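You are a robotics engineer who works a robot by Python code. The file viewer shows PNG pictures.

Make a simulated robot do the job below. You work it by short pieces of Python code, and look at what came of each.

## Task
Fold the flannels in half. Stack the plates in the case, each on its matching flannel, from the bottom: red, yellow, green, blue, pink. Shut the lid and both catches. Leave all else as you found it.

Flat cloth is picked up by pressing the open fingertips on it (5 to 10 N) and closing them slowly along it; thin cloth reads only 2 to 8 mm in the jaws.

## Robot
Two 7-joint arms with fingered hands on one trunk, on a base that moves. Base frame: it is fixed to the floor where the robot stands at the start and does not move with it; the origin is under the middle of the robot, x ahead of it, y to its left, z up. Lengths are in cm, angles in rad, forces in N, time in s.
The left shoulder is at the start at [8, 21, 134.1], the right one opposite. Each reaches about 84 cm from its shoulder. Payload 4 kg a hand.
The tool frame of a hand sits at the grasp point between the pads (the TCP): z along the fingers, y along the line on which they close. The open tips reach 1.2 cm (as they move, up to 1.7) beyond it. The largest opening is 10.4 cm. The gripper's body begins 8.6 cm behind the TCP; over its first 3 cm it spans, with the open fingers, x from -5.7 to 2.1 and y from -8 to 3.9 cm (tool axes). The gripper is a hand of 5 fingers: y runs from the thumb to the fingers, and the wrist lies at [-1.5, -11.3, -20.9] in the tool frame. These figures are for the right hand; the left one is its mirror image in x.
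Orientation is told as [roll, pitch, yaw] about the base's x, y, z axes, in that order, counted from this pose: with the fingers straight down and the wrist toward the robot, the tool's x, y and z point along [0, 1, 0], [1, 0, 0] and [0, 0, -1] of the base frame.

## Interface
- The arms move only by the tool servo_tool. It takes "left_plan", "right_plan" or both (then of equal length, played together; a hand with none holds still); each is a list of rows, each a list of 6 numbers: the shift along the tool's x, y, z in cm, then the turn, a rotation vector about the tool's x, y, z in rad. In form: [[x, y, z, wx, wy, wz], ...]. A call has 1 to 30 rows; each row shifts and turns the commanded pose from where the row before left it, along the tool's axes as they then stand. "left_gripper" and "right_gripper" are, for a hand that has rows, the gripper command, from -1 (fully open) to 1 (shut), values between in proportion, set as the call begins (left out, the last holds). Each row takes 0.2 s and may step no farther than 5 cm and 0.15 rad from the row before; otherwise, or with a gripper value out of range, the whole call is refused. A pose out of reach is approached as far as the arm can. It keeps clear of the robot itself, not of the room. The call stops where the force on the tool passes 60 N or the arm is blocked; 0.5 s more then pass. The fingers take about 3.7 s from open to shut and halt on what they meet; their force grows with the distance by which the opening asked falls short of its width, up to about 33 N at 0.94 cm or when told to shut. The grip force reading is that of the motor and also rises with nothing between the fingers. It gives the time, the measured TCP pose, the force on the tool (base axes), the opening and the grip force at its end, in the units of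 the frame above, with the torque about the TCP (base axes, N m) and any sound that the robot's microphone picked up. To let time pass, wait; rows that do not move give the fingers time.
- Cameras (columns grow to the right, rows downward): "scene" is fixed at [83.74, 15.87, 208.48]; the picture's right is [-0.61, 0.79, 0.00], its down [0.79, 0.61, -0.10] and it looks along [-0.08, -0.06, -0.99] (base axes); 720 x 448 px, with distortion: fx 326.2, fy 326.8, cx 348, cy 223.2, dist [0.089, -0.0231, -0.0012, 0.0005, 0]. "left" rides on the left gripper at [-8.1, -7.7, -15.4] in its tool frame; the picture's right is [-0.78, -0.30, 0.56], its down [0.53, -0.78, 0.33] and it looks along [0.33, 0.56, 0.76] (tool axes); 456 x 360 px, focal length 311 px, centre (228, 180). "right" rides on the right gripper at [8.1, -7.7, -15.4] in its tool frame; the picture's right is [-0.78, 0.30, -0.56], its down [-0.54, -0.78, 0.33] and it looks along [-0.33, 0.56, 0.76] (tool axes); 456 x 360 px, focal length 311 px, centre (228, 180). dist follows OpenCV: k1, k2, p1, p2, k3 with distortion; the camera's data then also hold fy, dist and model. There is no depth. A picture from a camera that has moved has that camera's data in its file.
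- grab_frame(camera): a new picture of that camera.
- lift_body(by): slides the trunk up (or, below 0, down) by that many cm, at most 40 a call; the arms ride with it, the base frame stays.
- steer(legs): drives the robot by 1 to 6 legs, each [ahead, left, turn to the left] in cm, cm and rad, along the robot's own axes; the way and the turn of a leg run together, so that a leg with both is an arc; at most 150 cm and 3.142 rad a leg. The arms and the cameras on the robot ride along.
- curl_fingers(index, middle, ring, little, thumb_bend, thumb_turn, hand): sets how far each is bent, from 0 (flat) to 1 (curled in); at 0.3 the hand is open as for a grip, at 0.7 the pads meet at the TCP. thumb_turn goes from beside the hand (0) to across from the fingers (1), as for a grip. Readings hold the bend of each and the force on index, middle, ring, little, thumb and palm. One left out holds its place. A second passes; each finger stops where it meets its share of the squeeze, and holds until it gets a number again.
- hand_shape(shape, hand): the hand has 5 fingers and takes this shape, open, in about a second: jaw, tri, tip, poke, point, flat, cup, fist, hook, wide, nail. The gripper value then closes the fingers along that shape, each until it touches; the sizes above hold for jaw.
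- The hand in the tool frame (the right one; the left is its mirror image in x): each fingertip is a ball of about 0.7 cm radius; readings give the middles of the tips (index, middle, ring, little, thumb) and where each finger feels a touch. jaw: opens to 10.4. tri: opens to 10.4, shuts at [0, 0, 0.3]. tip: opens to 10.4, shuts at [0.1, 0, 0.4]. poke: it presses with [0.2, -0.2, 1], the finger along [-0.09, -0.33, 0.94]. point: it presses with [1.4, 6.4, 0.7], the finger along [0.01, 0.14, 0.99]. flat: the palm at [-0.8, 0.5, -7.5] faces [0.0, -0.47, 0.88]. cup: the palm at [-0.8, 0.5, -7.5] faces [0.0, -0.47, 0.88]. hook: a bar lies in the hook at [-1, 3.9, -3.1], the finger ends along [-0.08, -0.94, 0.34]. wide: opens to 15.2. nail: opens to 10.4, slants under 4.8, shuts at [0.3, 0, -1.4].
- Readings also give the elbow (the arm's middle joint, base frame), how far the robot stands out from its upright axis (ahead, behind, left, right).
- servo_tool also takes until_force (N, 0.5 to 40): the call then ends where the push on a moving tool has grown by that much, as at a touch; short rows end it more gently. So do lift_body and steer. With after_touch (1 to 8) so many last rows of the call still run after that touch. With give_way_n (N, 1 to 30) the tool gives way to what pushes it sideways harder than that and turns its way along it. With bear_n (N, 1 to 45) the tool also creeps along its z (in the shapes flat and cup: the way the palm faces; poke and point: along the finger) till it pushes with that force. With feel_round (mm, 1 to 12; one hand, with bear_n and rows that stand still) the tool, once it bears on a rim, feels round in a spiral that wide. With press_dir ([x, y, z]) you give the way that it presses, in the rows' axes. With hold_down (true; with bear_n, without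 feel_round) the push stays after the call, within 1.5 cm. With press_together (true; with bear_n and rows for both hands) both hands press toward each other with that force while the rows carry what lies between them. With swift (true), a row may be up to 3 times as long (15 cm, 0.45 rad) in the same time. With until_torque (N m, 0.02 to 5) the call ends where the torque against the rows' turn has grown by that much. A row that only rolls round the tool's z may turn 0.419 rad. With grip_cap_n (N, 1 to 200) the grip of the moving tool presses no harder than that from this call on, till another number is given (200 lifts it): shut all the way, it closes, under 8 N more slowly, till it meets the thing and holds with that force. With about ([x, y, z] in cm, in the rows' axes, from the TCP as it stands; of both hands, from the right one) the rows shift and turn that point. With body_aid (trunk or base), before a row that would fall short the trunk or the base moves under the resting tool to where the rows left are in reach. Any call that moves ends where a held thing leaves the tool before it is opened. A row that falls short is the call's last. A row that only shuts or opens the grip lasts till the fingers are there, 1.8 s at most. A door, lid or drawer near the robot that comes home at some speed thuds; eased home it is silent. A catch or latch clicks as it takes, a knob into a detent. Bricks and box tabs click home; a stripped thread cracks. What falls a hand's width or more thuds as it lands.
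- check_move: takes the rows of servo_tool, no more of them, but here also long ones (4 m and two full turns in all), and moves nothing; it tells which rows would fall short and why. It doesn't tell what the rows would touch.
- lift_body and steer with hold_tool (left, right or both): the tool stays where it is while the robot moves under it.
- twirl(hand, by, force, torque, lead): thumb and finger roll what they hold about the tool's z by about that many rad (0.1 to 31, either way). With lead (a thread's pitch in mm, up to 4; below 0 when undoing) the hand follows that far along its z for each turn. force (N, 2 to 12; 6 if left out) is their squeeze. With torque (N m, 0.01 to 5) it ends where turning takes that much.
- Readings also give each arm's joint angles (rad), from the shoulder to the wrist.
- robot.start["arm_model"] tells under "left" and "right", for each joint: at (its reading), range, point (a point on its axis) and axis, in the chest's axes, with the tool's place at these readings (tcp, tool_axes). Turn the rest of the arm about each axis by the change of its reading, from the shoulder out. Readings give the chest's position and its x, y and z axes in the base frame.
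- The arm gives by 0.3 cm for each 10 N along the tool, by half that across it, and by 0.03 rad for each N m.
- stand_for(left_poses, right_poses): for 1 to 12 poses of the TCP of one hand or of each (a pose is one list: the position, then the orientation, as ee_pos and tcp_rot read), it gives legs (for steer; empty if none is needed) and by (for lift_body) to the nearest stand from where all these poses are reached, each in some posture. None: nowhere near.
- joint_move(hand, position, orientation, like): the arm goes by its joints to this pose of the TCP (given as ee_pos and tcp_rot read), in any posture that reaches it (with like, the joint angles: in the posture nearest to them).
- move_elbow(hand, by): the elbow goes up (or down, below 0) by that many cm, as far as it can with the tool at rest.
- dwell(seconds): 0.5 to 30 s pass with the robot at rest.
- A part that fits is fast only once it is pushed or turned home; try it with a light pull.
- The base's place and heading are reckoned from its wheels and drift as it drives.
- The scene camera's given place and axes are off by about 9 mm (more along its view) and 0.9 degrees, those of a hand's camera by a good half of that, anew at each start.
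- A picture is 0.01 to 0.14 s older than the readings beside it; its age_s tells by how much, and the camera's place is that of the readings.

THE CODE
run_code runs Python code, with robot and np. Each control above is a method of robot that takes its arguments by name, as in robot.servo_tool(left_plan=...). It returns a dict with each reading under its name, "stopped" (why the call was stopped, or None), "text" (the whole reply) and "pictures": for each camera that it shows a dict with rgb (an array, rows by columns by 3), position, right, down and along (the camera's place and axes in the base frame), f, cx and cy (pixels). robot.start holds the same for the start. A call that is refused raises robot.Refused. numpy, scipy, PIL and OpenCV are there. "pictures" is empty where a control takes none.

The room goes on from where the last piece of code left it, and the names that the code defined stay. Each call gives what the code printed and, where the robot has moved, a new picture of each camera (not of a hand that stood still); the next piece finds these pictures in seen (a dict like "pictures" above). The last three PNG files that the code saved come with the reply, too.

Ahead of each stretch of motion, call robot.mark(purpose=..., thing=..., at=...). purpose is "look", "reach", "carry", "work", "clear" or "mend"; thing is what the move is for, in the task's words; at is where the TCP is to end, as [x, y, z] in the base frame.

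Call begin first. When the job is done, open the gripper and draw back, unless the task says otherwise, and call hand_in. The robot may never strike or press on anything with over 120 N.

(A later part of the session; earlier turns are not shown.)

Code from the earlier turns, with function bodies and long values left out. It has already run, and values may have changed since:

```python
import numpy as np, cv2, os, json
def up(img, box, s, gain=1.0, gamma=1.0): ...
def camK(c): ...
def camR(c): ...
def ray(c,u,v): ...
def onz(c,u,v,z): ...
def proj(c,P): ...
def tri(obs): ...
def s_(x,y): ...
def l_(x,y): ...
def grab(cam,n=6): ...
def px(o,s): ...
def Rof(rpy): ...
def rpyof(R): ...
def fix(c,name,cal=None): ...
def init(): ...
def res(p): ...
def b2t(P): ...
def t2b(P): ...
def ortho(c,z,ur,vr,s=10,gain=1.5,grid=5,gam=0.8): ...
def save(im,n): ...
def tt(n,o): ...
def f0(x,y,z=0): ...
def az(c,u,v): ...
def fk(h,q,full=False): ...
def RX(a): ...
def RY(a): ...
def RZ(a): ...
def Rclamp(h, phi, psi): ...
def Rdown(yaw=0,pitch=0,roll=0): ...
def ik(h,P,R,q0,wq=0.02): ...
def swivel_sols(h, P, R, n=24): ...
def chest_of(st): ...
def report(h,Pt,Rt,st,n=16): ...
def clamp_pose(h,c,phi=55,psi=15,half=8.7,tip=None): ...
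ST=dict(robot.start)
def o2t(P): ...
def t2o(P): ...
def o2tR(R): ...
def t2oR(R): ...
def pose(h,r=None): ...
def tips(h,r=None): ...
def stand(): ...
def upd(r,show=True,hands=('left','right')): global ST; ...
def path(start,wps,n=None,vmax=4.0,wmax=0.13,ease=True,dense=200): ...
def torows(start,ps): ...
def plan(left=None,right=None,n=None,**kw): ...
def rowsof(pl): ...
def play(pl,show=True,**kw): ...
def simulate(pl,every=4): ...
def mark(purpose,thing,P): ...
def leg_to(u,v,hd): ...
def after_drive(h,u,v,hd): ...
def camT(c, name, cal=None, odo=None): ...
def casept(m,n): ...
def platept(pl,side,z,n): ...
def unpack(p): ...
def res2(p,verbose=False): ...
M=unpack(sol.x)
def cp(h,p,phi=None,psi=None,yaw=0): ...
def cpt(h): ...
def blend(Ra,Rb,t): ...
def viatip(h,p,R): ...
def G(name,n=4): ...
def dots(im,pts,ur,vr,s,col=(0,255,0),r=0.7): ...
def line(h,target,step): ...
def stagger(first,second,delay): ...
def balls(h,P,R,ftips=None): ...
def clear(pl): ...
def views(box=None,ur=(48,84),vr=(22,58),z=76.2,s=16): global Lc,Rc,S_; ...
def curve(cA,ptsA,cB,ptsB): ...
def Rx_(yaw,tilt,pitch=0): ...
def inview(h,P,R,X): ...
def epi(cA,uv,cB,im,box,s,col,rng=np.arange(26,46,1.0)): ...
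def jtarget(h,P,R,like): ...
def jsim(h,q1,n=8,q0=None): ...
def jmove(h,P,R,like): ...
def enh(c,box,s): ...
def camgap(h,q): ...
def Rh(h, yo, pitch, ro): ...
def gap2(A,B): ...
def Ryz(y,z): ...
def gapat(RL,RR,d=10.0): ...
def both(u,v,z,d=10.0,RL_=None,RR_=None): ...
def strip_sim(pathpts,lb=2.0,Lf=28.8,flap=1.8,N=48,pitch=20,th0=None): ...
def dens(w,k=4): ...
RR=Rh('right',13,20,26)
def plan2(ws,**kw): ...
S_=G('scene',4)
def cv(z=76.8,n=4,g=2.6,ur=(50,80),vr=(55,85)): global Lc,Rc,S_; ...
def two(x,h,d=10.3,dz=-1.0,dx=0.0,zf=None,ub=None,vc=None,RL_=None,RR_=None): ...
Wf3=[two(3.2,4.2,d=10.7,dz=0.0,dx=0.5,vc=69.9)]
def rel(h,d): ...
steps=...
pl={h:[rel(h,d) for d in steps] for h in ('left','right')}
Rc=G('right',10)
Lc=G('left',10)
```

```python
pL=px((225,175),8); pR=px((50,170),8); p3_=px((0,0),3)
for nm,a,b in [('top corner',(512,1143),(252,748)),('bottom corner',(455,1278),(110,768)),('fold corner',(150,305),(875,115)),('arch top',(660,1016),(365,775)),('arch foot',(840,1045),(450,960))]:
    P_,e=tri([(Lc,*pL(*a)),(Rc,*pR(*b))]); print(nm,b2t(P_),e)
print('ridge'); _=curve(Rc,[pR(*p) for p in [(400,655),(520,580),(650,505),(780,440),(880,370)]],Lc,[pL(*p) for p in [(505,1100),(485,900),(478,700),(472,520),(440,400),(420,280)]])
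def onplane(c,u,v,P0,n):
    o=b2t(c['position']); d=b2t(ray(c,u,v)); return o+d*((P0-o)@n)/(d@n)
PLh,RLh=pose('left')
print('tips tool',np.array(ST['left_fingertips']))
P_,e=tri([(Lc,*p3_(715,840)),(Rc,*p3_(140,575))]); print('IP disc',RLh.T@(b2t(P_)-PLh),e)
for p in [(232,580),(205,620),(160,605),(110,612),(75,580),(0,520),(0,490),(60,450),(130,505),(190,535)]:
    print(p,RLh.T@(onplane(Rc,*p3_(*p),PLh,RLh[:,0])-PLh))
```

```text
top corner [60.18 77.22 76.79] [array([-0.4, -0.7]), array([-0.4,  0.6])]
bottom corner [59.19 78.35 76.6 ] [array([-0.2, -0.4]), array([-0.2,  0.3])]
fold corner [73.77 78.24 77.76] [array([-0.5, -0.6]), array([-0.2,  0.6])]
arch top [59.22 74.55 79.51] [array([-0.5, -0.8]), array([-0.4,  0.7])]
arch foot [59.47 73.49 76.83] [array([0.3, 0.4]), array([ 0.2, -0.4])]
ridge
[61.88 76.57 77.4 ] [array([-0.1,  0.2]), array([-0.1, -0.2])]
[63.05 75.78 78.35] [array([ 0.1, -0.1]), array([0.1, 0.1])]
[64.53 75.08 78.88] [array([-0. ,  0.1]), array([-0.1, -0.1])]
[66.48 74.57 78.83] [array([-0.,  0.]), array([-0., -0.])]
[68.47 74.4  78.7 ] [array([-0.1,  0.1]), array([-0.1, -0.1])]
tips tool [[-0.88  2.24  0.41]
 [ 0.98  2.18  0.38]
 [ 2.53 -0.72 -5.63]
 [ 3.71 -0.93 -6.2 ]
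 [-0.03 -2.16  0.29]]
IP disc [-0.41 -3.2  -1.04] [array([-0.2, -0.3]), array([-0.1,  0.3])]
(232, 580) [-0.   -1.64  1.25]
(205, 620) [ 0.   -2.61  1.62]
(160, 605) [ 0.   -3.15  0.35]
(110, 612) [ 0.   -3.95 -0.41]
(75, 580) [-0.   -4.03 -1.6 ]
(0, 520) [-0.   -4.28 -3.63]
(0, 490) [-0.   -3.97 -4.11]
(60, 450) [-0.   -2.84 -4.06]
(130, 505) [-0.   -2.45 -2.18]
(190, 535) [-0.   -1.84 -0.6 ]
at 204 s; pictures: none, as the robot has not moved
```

```python
THL=np.array(ST['left_fingertips'])[4]
Rf=Rdown(25,22)
def th(p,R=None):
    R=Rf if R is None else R; return (np.array(p,float)-R@THL,R)
wl=[(np.array([59.8,75.6,88.]),blend(pose('left')[1],Rf,0.6)),th((58.0,74.7,81.8)),th((58.4,74.8,78.4)),th((60.6,75.2,77.85))]
wr=[(np.array([59.5,58,93.]),RR),(np.array([59,54.5,95.]),RR)]
pa=path(pose('left'),wl,vmax=1.6,wmax=0.08); pb=path(pose('right'),wr,vmax=2.5)
pl=stagger(('right',pb),('left',pa),1)
print(len(pl['left']),clear(pl)); simulate(pl,4)
for P_,R_ in pl['left'][-8:]:
    print('thumb',P_+R_@THL,'back',[np.round(P_+R_@np.array(p),1) for p in [(0,-4.3,-3.6),(0,-5.5,-8),(4.4,1.5,-4.2)]],'index',P_+R_@np.array(ST['left_fingertips'])[0])
print(inview('right',*wr[-1],np.array([[60,76,78],[70,76,78.]])),inview('left',*wl[-1],np.array([[60,76,78],[70,76,78.]])))
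```

```text
14 [ 4.1  5.3  6.7  8.1  9.7 11.  10.1  8.7  7.5  7.   7.1  7.1  6.8  6.6]
right 0 tcp [59.87 63.8  90.18] el [35.75 21.97 97.96] wr [ 45.76  49.8  103.35] q [ 0.29  0.26 -1.22  1.6  -0.47 -0.82  1.31] err 0.000
right 4 tcp [59.33 56.54 93.8 ] el [22.73 24.9  97.66] wr [ 45.27  42.5  106.97] q [ 0.7  -0.17 -1.16  1.89 -0.21 -0.74  0.54] err 0.001
right 8 tcp [59.  54.5 95. ] el [20.82 25.55 98.14] wr [ 44.93  40.46 108.17] q [ 0.66 -0.23 -1.04  1.97 -0.12 -0.77  0.39] err 0.000
right 12 tcp [59.  54.5 95. ] el [20.82 25.55 98.14] wr [ 44.93  40.46 108.17] q [ 0.66 -0.23 -1.04  1.97 -0.12 -0.77  0.39] err 0.000
right 13 tcp [59.  54.5 95. ] el [20.82 25.55 98.14] wr [ 44.93  40.46 108.17] q [ 0.66 -0.23 -1.04  1.97 -0.12 -0.77  0.39] err 0.000
left 0 tcp [59.47 75.32 89.9 ] el [17.55 64.07 96.98] wr [ 41.87  79.61 105.4 ] q [ 0.11  0.05  0.19  1.74  0.67 -1.03 -0.71] err 0.000
left 4 tcp [59.78 75.58 88.67] el [14.75 63.45 97.16] wr [ 41.65  74.93 104.14] q [ 0.03 -0.05  0.11  1.79  0.34 -0.78 -0.33] err 0.000
left 8 tcp [59.71 75.53 83.43] el [12.91 63.42 97.42] wr [42.32 69.55 98.6 ] q [ 0.   -0.11 -0.06  1.65 -0.35 -0.55  0.41] err 0.000
left 12 tcp [61.77 75.93 78.95] el [15.1  64.03 97.11] wr [44.5  69.53 94.09] q [ 0.01 -0.03 -0.09  1.43 -0.53 -0.44  0.61] err 0.000
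left 13 tcp [62.3  76.03 78.93] el [15.62 64.18 97.06] wr [45.03 69.62 94.07] q [ 0.01 -0.01 -0.09  1.42 -0.53 -0.44  0.62] err 0.000
thumb [57.97 74.95 85.47] back [array([54.7, 74. , 88.3]), array([52.1, 73.3, 92. ]), array([58.3, 79.8, 90.9])] index [62.17 75.42 86.97]
thumb [57.97 74.84 83.91] back [array([54.7, 73.7, 86.7]), array([52.2, 72.8, 90.4]), array([58. , 79.7, 89.4])] index [62.13 75.52 85.43]
thumb [57.99 74.73 82.35] back [array([54.8, 73.4, 85.2]), array([52.3, 72.3, 88.8]), array([57.8, 79.5, 87.9])] index [62.1  75.63 83.89]
thumb [58.03 74.71 80.8 ] back [array([54.9, 73.3, 83.6]), array([52.4, 72.1, 87.2]), array([57.7, 79.4, 86.3])] index [62.13 75.68 82.34]
thumb [58.18 74.75 79.26] back [array([55. , 73.3, 82.1]), array([52.5, 72.2, 85.7]), array([57.9, 79.5, 84.8])] index [62.27 75.72 80.8 ]
thumb [58.95 74.9  78.09] back [array([55.8, 73.5, 80.9]), array([53.3, 72.3, 84.5]), array([58.6, 79.6, 83.6])] index [63.04 75.88 79.63]
thumb [60.07 75.1  77.87] back [array([56.9, 73.7, 80.7]), array([54.4, 72.5, 84.3]), array([59.7, 79.8, 83.4])] index [64.16 76.08 79.41]
thumb [60.6  75.2  77.85] back [array([57.5, 73.8, 80.7]), array([55. , 72.6, 84.3]), array([60.3, 79.9, 83.4])] index [64.7  76.17 79.39]
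[[ 21.82 236.93]
 [ 92.39 192.22]] [[227.75 279.49]
 [262.99 153.87]]
at 204 s; pictures: none, as the robot has not moved
```

```python
wr=[(np.array([60.5,58,93.]),RR),(np.array([62,54.5,96.]),RR)]
pb=path(pose('right'),wr,vmax=2.5)
pl=stagger(('right',pb),('left',pa),1)
print(clear(pl).min(),robot.check_move(**rowsof(pl))['text'][:60])
mark('mend','red flannel',wl[-1][0])
r=play(pl)
cv(z=77.0)
```

```text
4.2 every row is in reach
left fingertips at the last pose, as n
t 207.7 stopped None stand [ 15.65  42.4   14.76 127.07]
  | left joints allow a turn about the tool's z of: [0.0, -2.793]
  | right joints allow a turn about the tool's z of: [1.571, -5.76]
  | stops so far: 2, the hardest at 64 N
  right tcp [62.02 54.42 95.91] F [ 1.04  1.54 -0.5 ] gap 3.0 ff [0.1, 0.0, 0.1, 0.0, 0.0, 0.1] el [25.98 23.3  97.2 ] q [ 0.68 -0.05 -1.1   1.93 -0.08 -0.82  0.53]
  left tcp [62.37 75.97 79.14] F [-0.7  -3.97  4.8 ] gap 2.98 ff [0.0, 0.0, 0.0, 0.0, 3.7, 0.1] el [15.63 63.93 97.1 ] q [ 0.03 -0.02 -0.1   1.43 -0.51 -0.45  0.6 ]
at 214 s; pictures: scene, right, left, a.png, b.png, c.png
```

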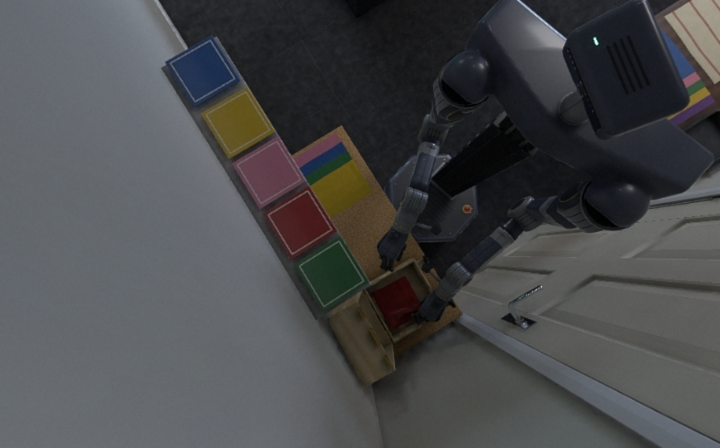

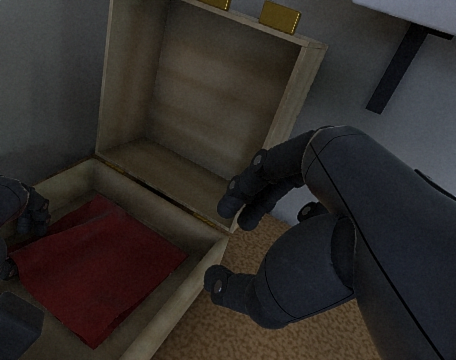

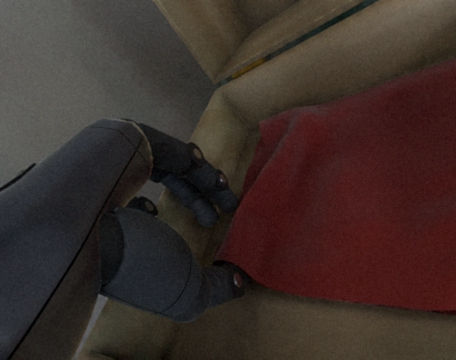

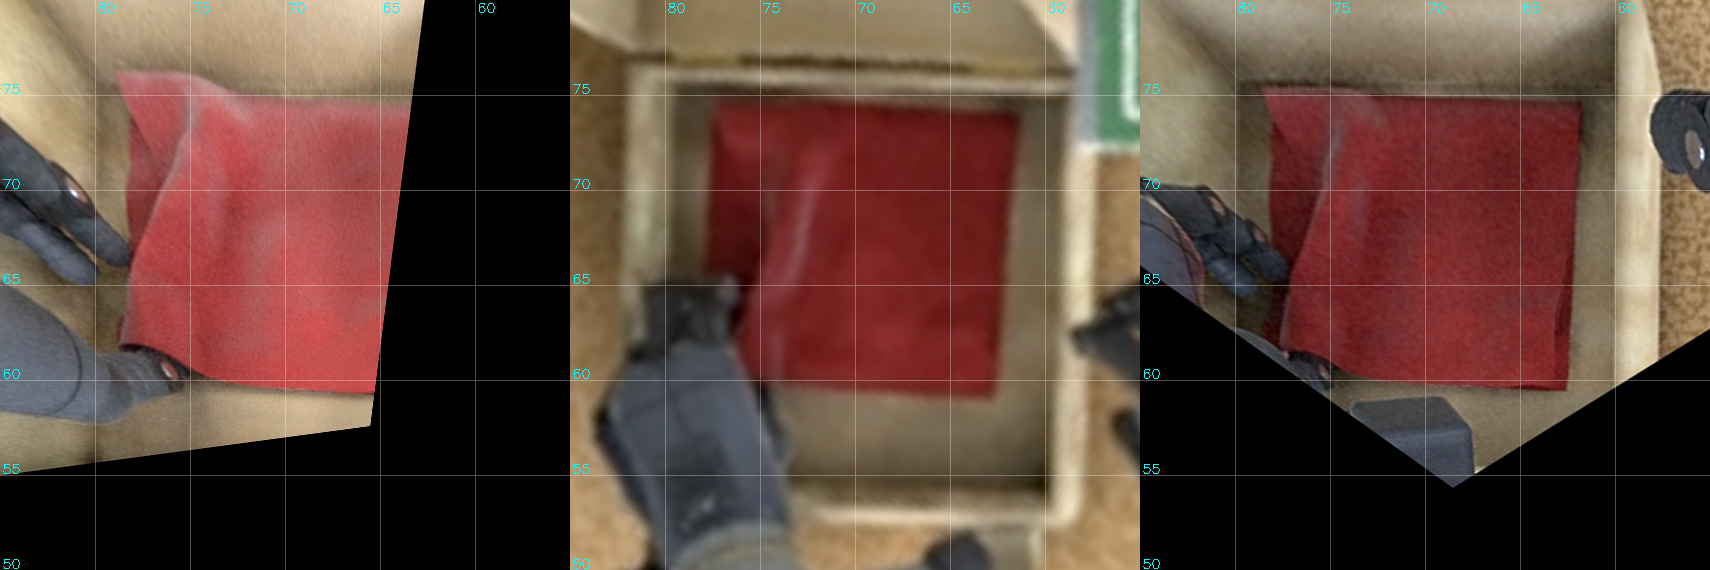

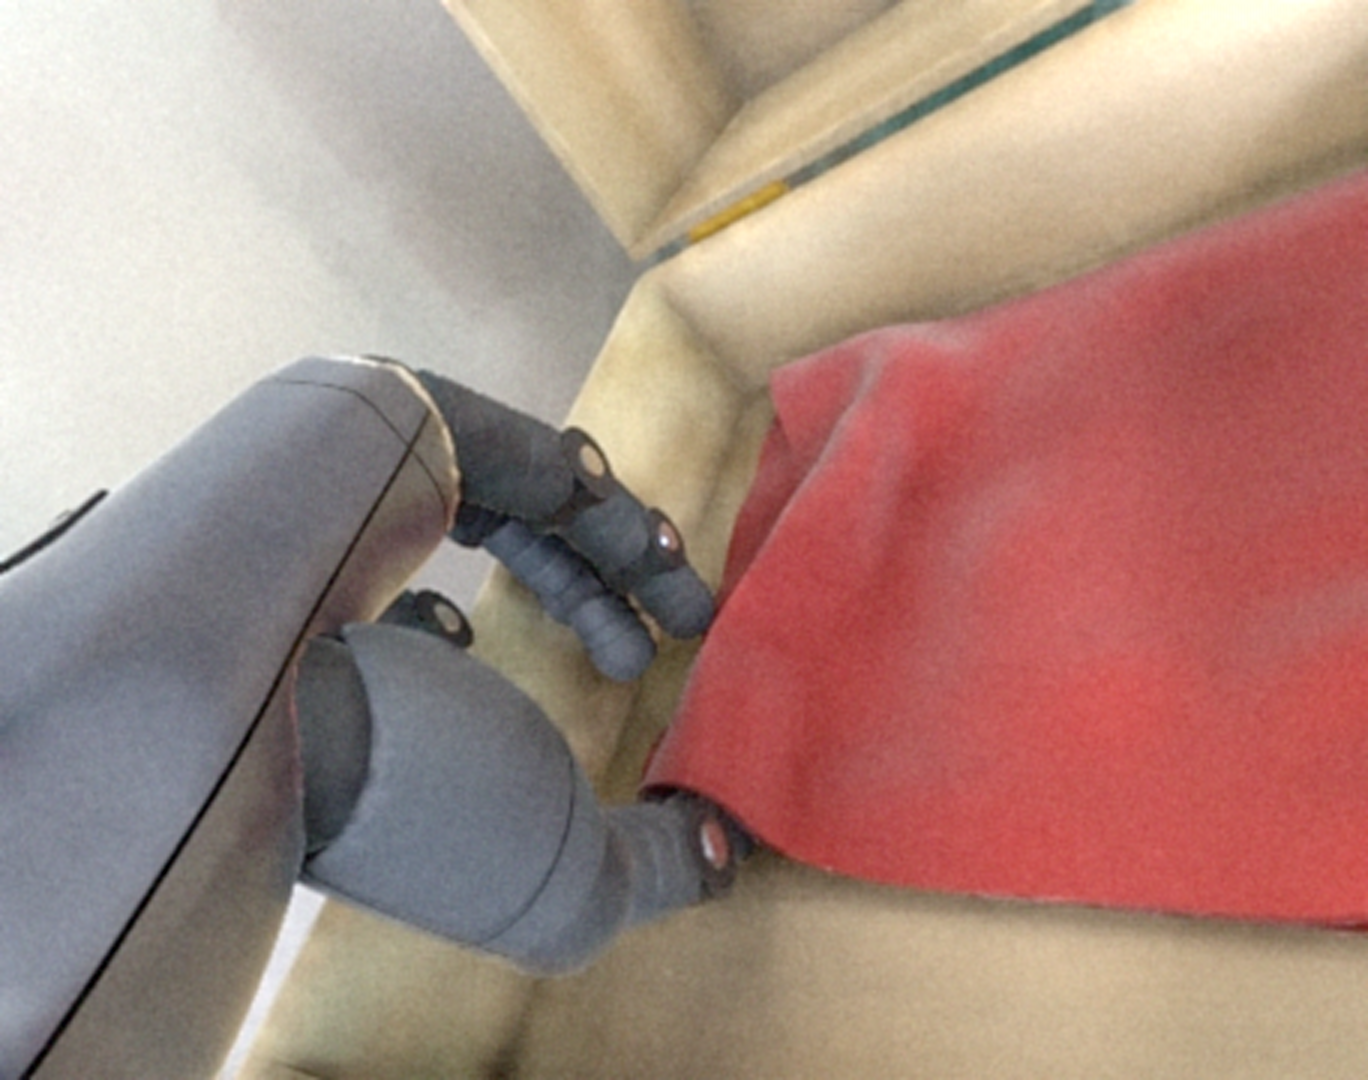

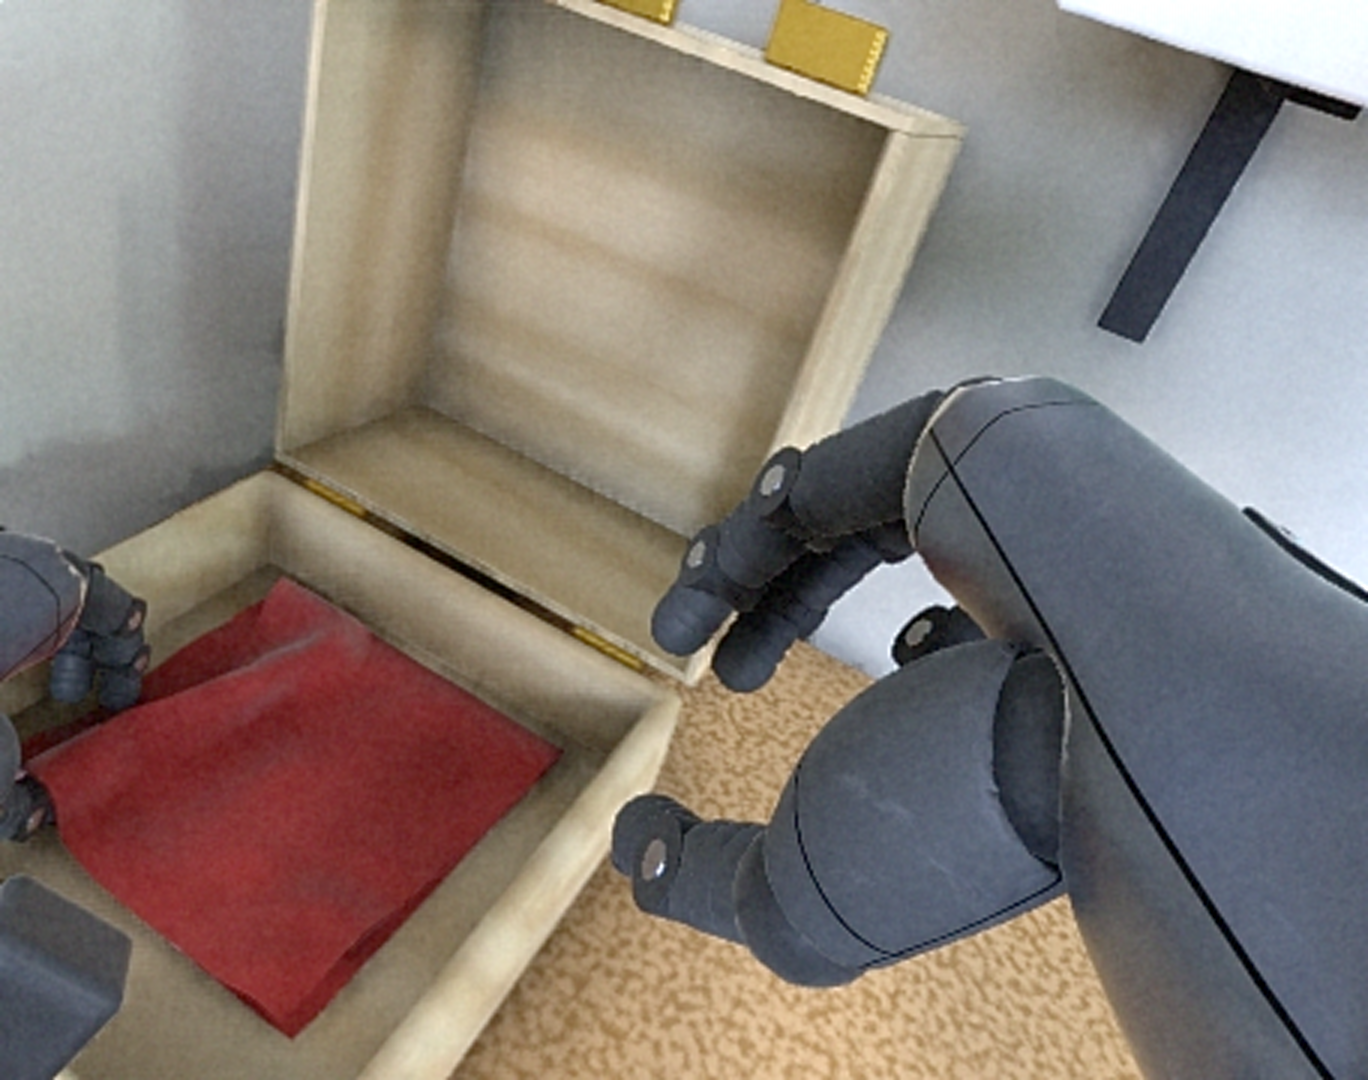

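```python
print(r['text'])
PLh,RLh=pose('left')
print(tips('left'))
im=ortho(S_,81.05,(46,82),(54,86),26,2.6)
def drawcase(im,m,ur,vr,s):
    pts=[casept(m,n) for n in('rim_fl','rim_fr','rim_br','rim_bl')]
    cv2.polylines(im,[np.array([[(vr[1]-p[1])*s,(ur[1]-p[0])*s] for p in pts]).astype(np.int32)],True,(0,255,0),1); return im
save(drawcase(im,M['case'],(46,82),(54,86),26),'a.png')
save(drawcase(ortho(Rc,81.05,(46,82),(54,86),26,2.6),M['case'],(46,82),(54,86),26),'b.png')
```

```text
time: 207.7
left_ee_pos: [84.41, 49.36, 79.14]
left_tcp_rot: [-0.003, -0.382, 0.084]
left_wrist_force: [-2.0, -3.5, 4.8]
left_ft_torque: [0.18, 0.14, 0.37]
left_finger_gap: 2.98
left_finger_force: 0.0
left_shape: tri
left_bend: [0.59, 0.59, 0.95, 0.96, 0.58, 1.0]
left_finger forces: [0.0, 0.0, 0.0, 0.0, 3.7, 0.1]
left_fingertips: [[-0.91, 2.2, 0.37], [0.98, 2.18, 0.38], [2.53, -0.72, -5.63], [3.71, -0.93, -6.2], [0.08, -2.08, 0.24]]
left_touch: [-, -, -, -, [-0.37, -2.34, 1.18]]
left_joint angles: [0.028, -0.019, -0.099, 1.431, -0.51, -0.449, 0.599]
left_elbow: [36.4, 54.3, 97.1]
right_ee_pos: [76.6, 29.27, 95.91]
right_tcp_rot: [0.463, -0.351, -0.133]
right_wrist_force: [1.5, 1.1, -0.5]
right_ft_torque: [-0.25, 0.28, -0.05]
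right_finger_gap: 3.0
right_finger_force: 0.0
right_shape: tri
right_bend: [0.59, 0.59, 0.95, 0.96, 0.58, 1.0]
right_finger forces: [0.1, 0.0, 0.1, 0.0, 0.0, 0.1]
right_fingertips: [[0.88, 2.22, 0.42], [-0.91, 2.16, 0.42], [-2.47, -0.73, -5.61], [-3.62, -0.87, -6.17], [0.02, -2.26, 0.34]]
right_joint angles: [0.679, -0.051, -1.1, 1.932, -0.082, -0.82, 0.531]
right_elbow: [32.0, 12.6, 97.2]
left joints allow a turn about the tool's z of: [0.0, -2.793]
right joints allow a turn about the tool's z of: [1.571, -5.76]
trunk travel left (down, up): [-64.6, 19.4]
robot x, y, heading: [28.94, 34.1, -0.097]
stands out: [58.0, 27.0, 28.0, 30.0]
chest position: [29.12, 33.82, 127.07]
chest axes: [[0.9955, -0.0944, -0.001], [0.0944, 0.9955, -0.0001], [0.001, 0.0, 1.0]]
stops so far: 2, the hardest at 64 N
[[64.73 76.07 79.62]
 [63.91 77.78 79.6 ]
 [58.78 77.11 84.09]
 [57.91 78.   84.54]
 [60.67 75.26 78.14]]
at 214 s; pictures: a.png, b.png
```

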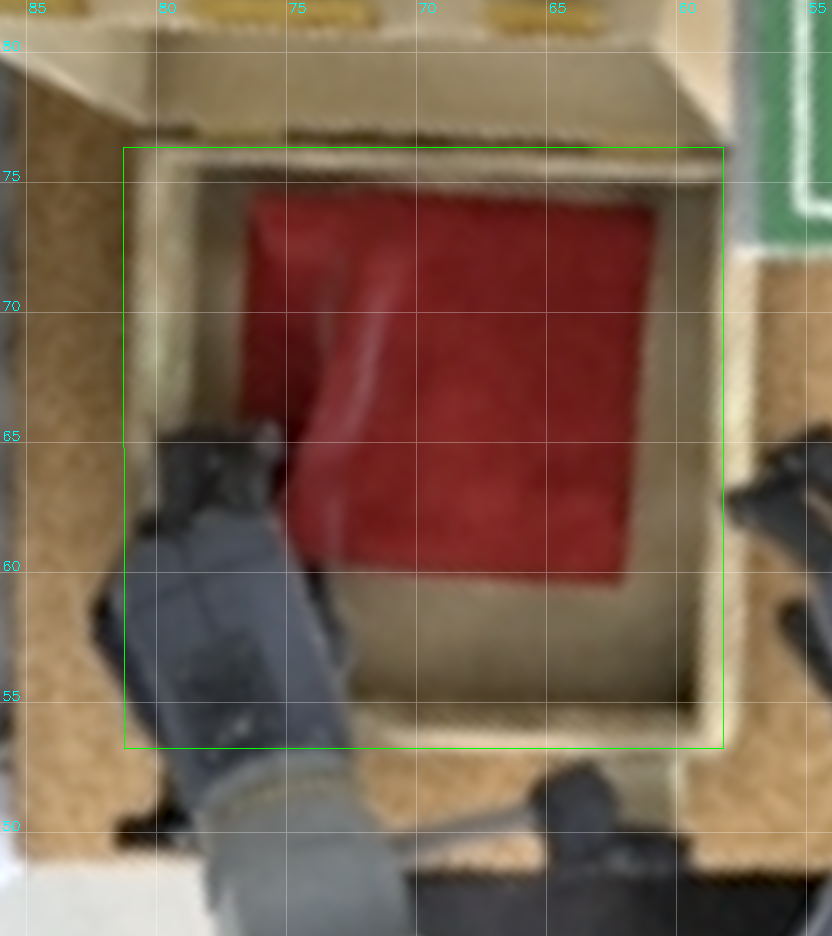

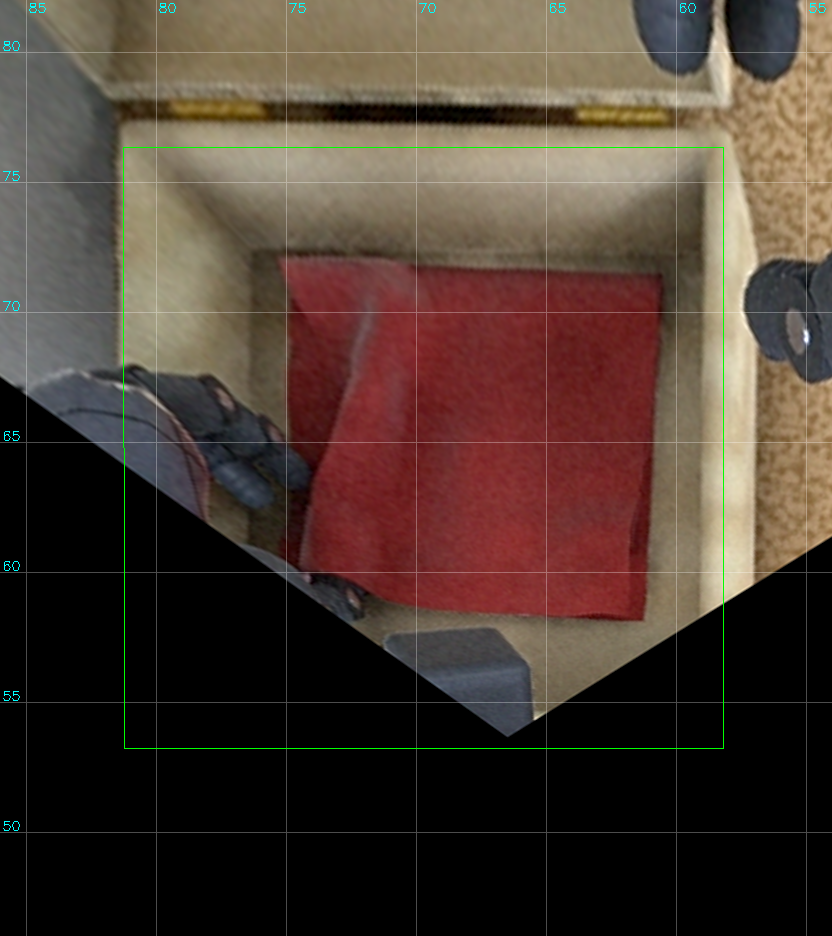

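```python
wl=[th((60.7,75.2,78.9)),th((61.6,75.5,80.6))]
pl=plan(left=wl,vmax=0.7,ease=False)
mark('mend','red flannel',wl[-1][0])
r=play(pl)
cv(z=77.0)
```

```text
t 216.2 stopped None stand [ 15.65  42.4   14.76 127.06]
  | left joints allow a turn about the tool's z of: [0.0, -2.793]
  | stops so far: 2, the hardest at 64 N
  left tcp [63.26 76.37 81.52] F [ 2.08 -1.06 -1.5 ] gap 2.85 ff [0.0, 0.0, 0.0, 0.0, 0.0, 0.0] el [16.29 64.18 97.1 ] q [ 0.03  0.01 -0.1   1.49 -0.45 -0.52  0.52]
at 216 s; pictures: scene, left, a.png, b.png, c.png
```

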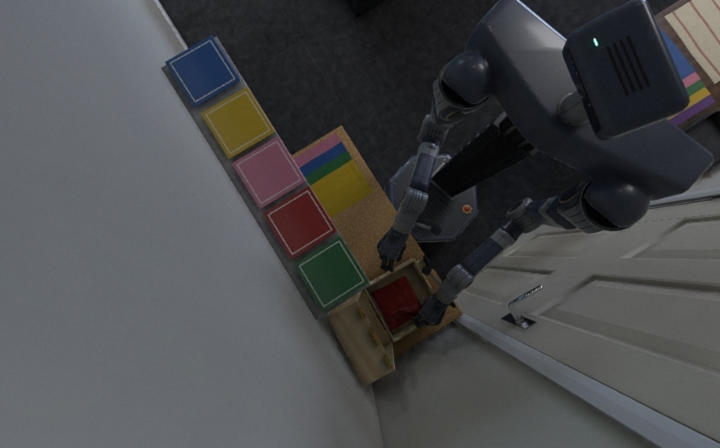

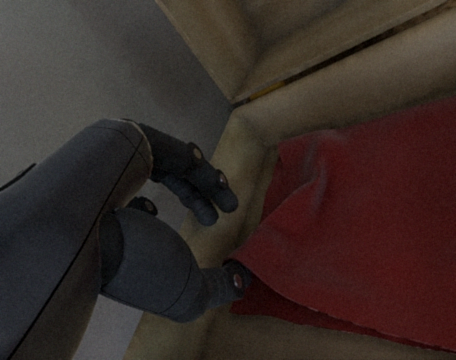

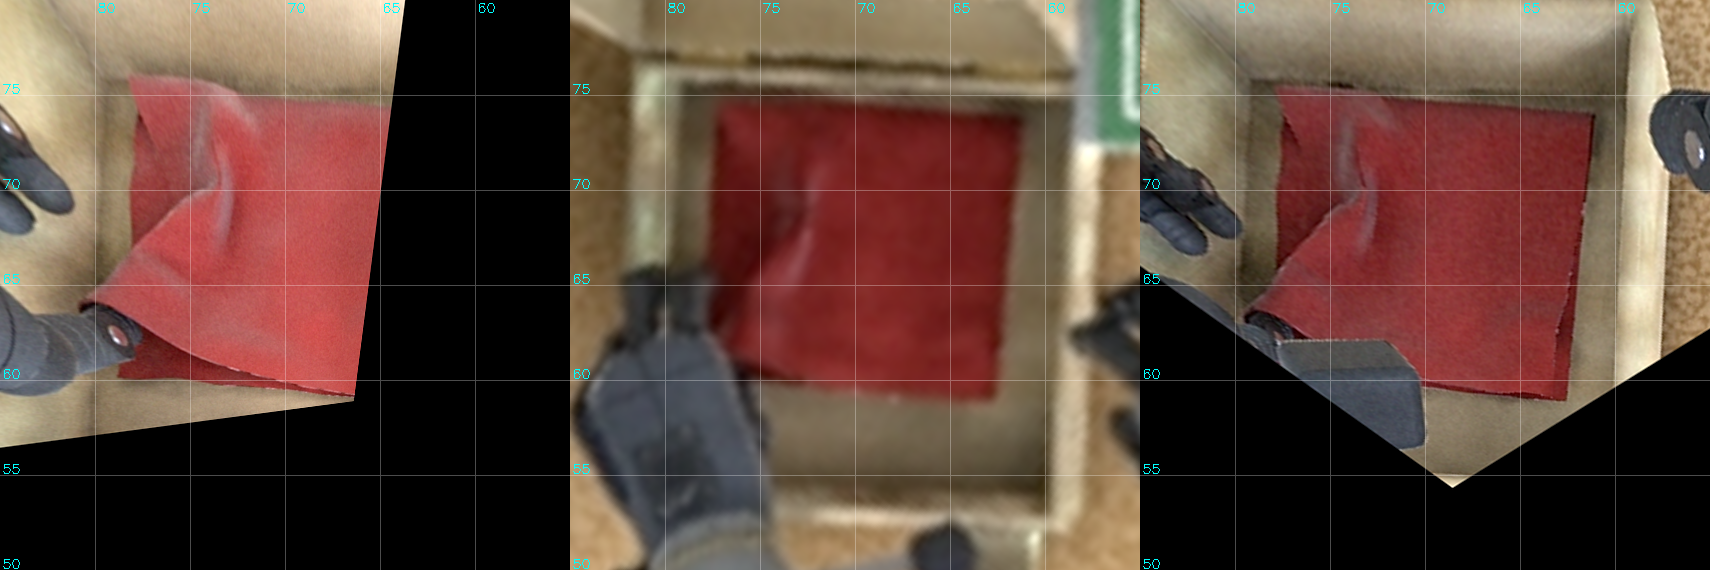

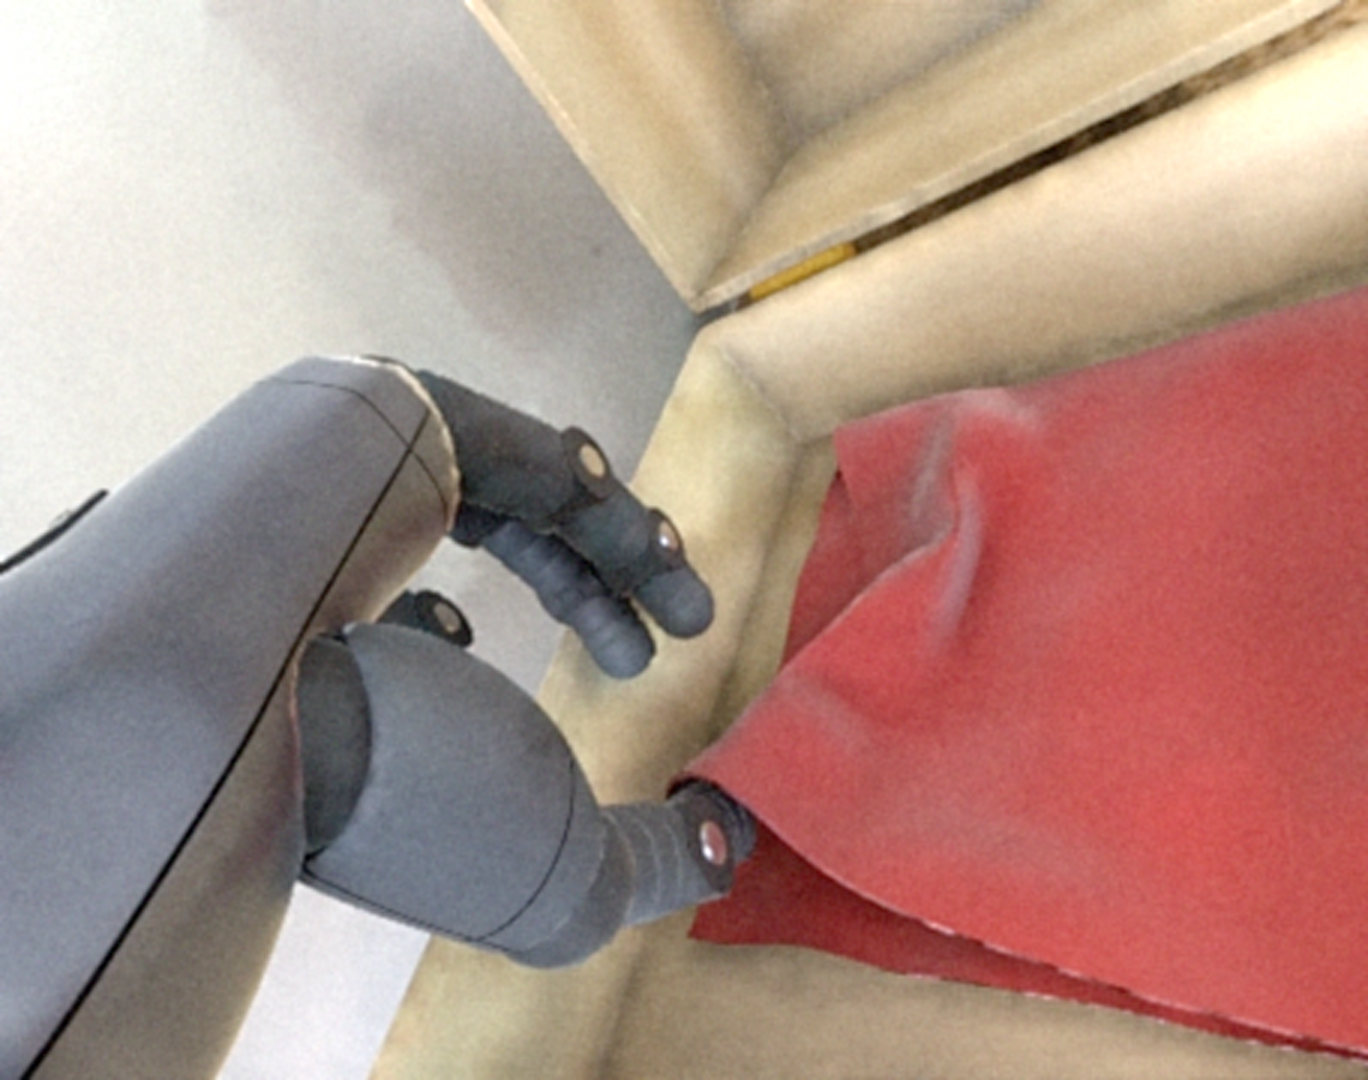

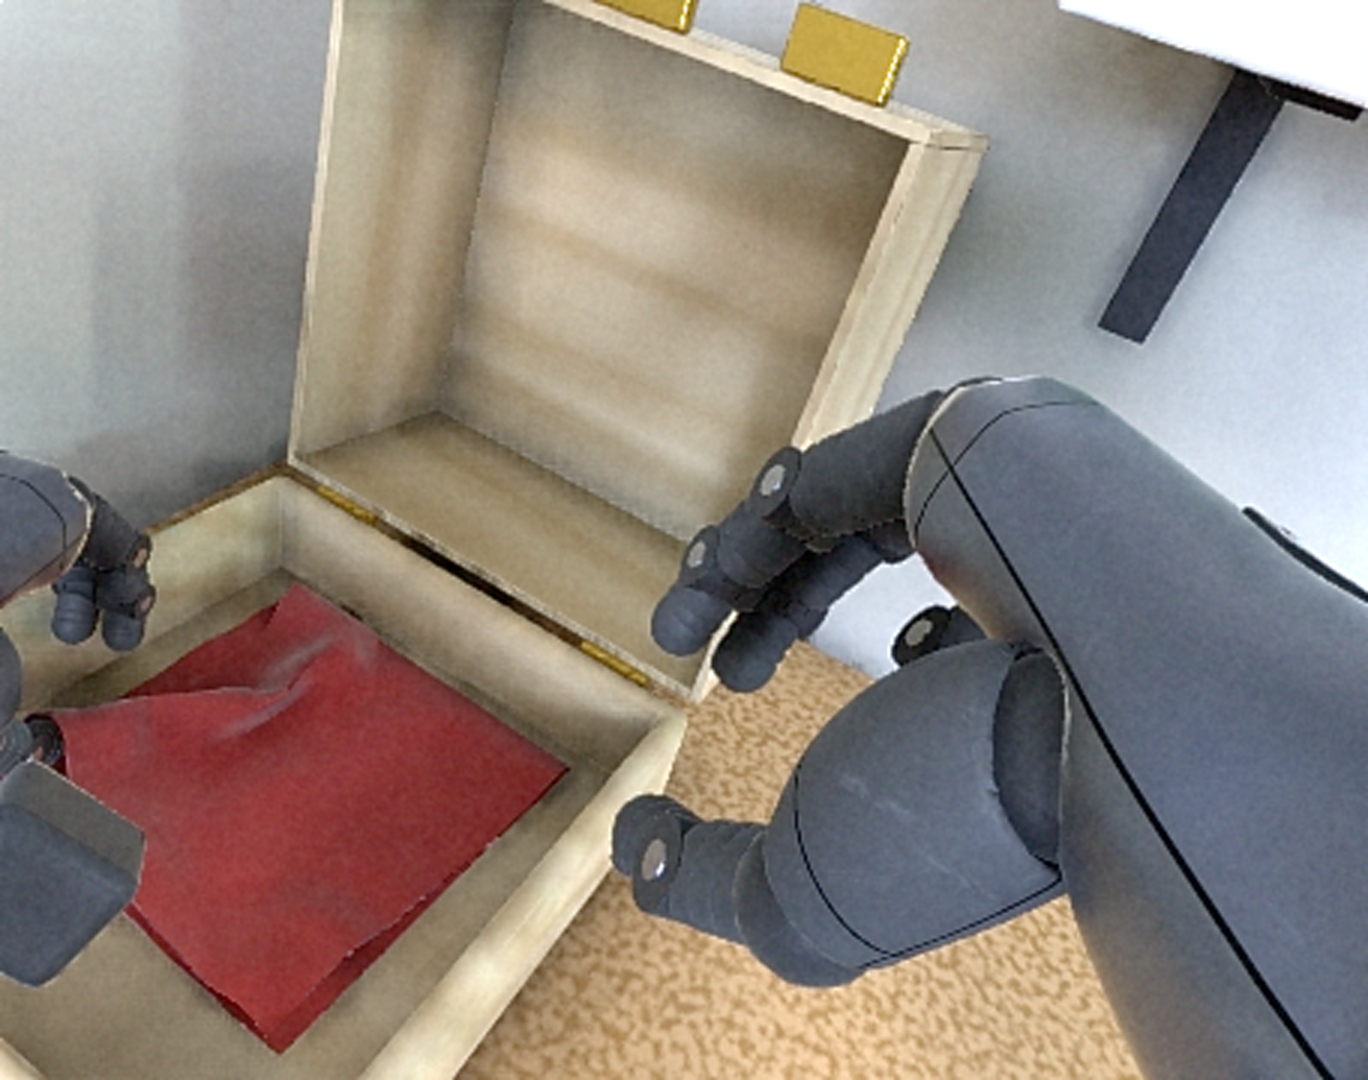

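```python
P0,R0=pose('left')
pl={'left':[(P0-R0[:,1]*d,R0) for d in (0.0,0.2,0.45,0.7,0.9,1.0,1.0,1.0)]}
mark('mend','red flannel',pl['left'][-1][0])
r=play(pl,left_gripper=1.0,grip_cap_n=8)
print(ST['left_fingertips'],ST['left_finger_force'])
cv(z=77.0)
```

```text
t 219.1 stopped None stand [ 15.65  42.4   14.76 127.06]
  | left joints allow a turn about the tool's z of: [0.0, -2.793]
  | stops so far: 2, the hardest at 64 N
  left tcp [62.43 75.95 81.08] F [ 1.59 -0.6  -1.7 ] gap 0.0 ff [0.0, 0.0, 0.0, 0.0, 0.0, 0.0] el [15.5  63.99 97.1 ] q [ 0.02 -0.02 -0.1   1.5  -0.47 -0.5   0.55]
[[-1.15, 0.26, 0.41], [0.89, -0.18, 0.46], [2.48, -0.46, -6.54], [3.72, -0.67, -7.01], [-0.13, -0.56, 0.52]] 7.9
at 219 s; pictures: scene, left, a.png, b.png, c.png
```

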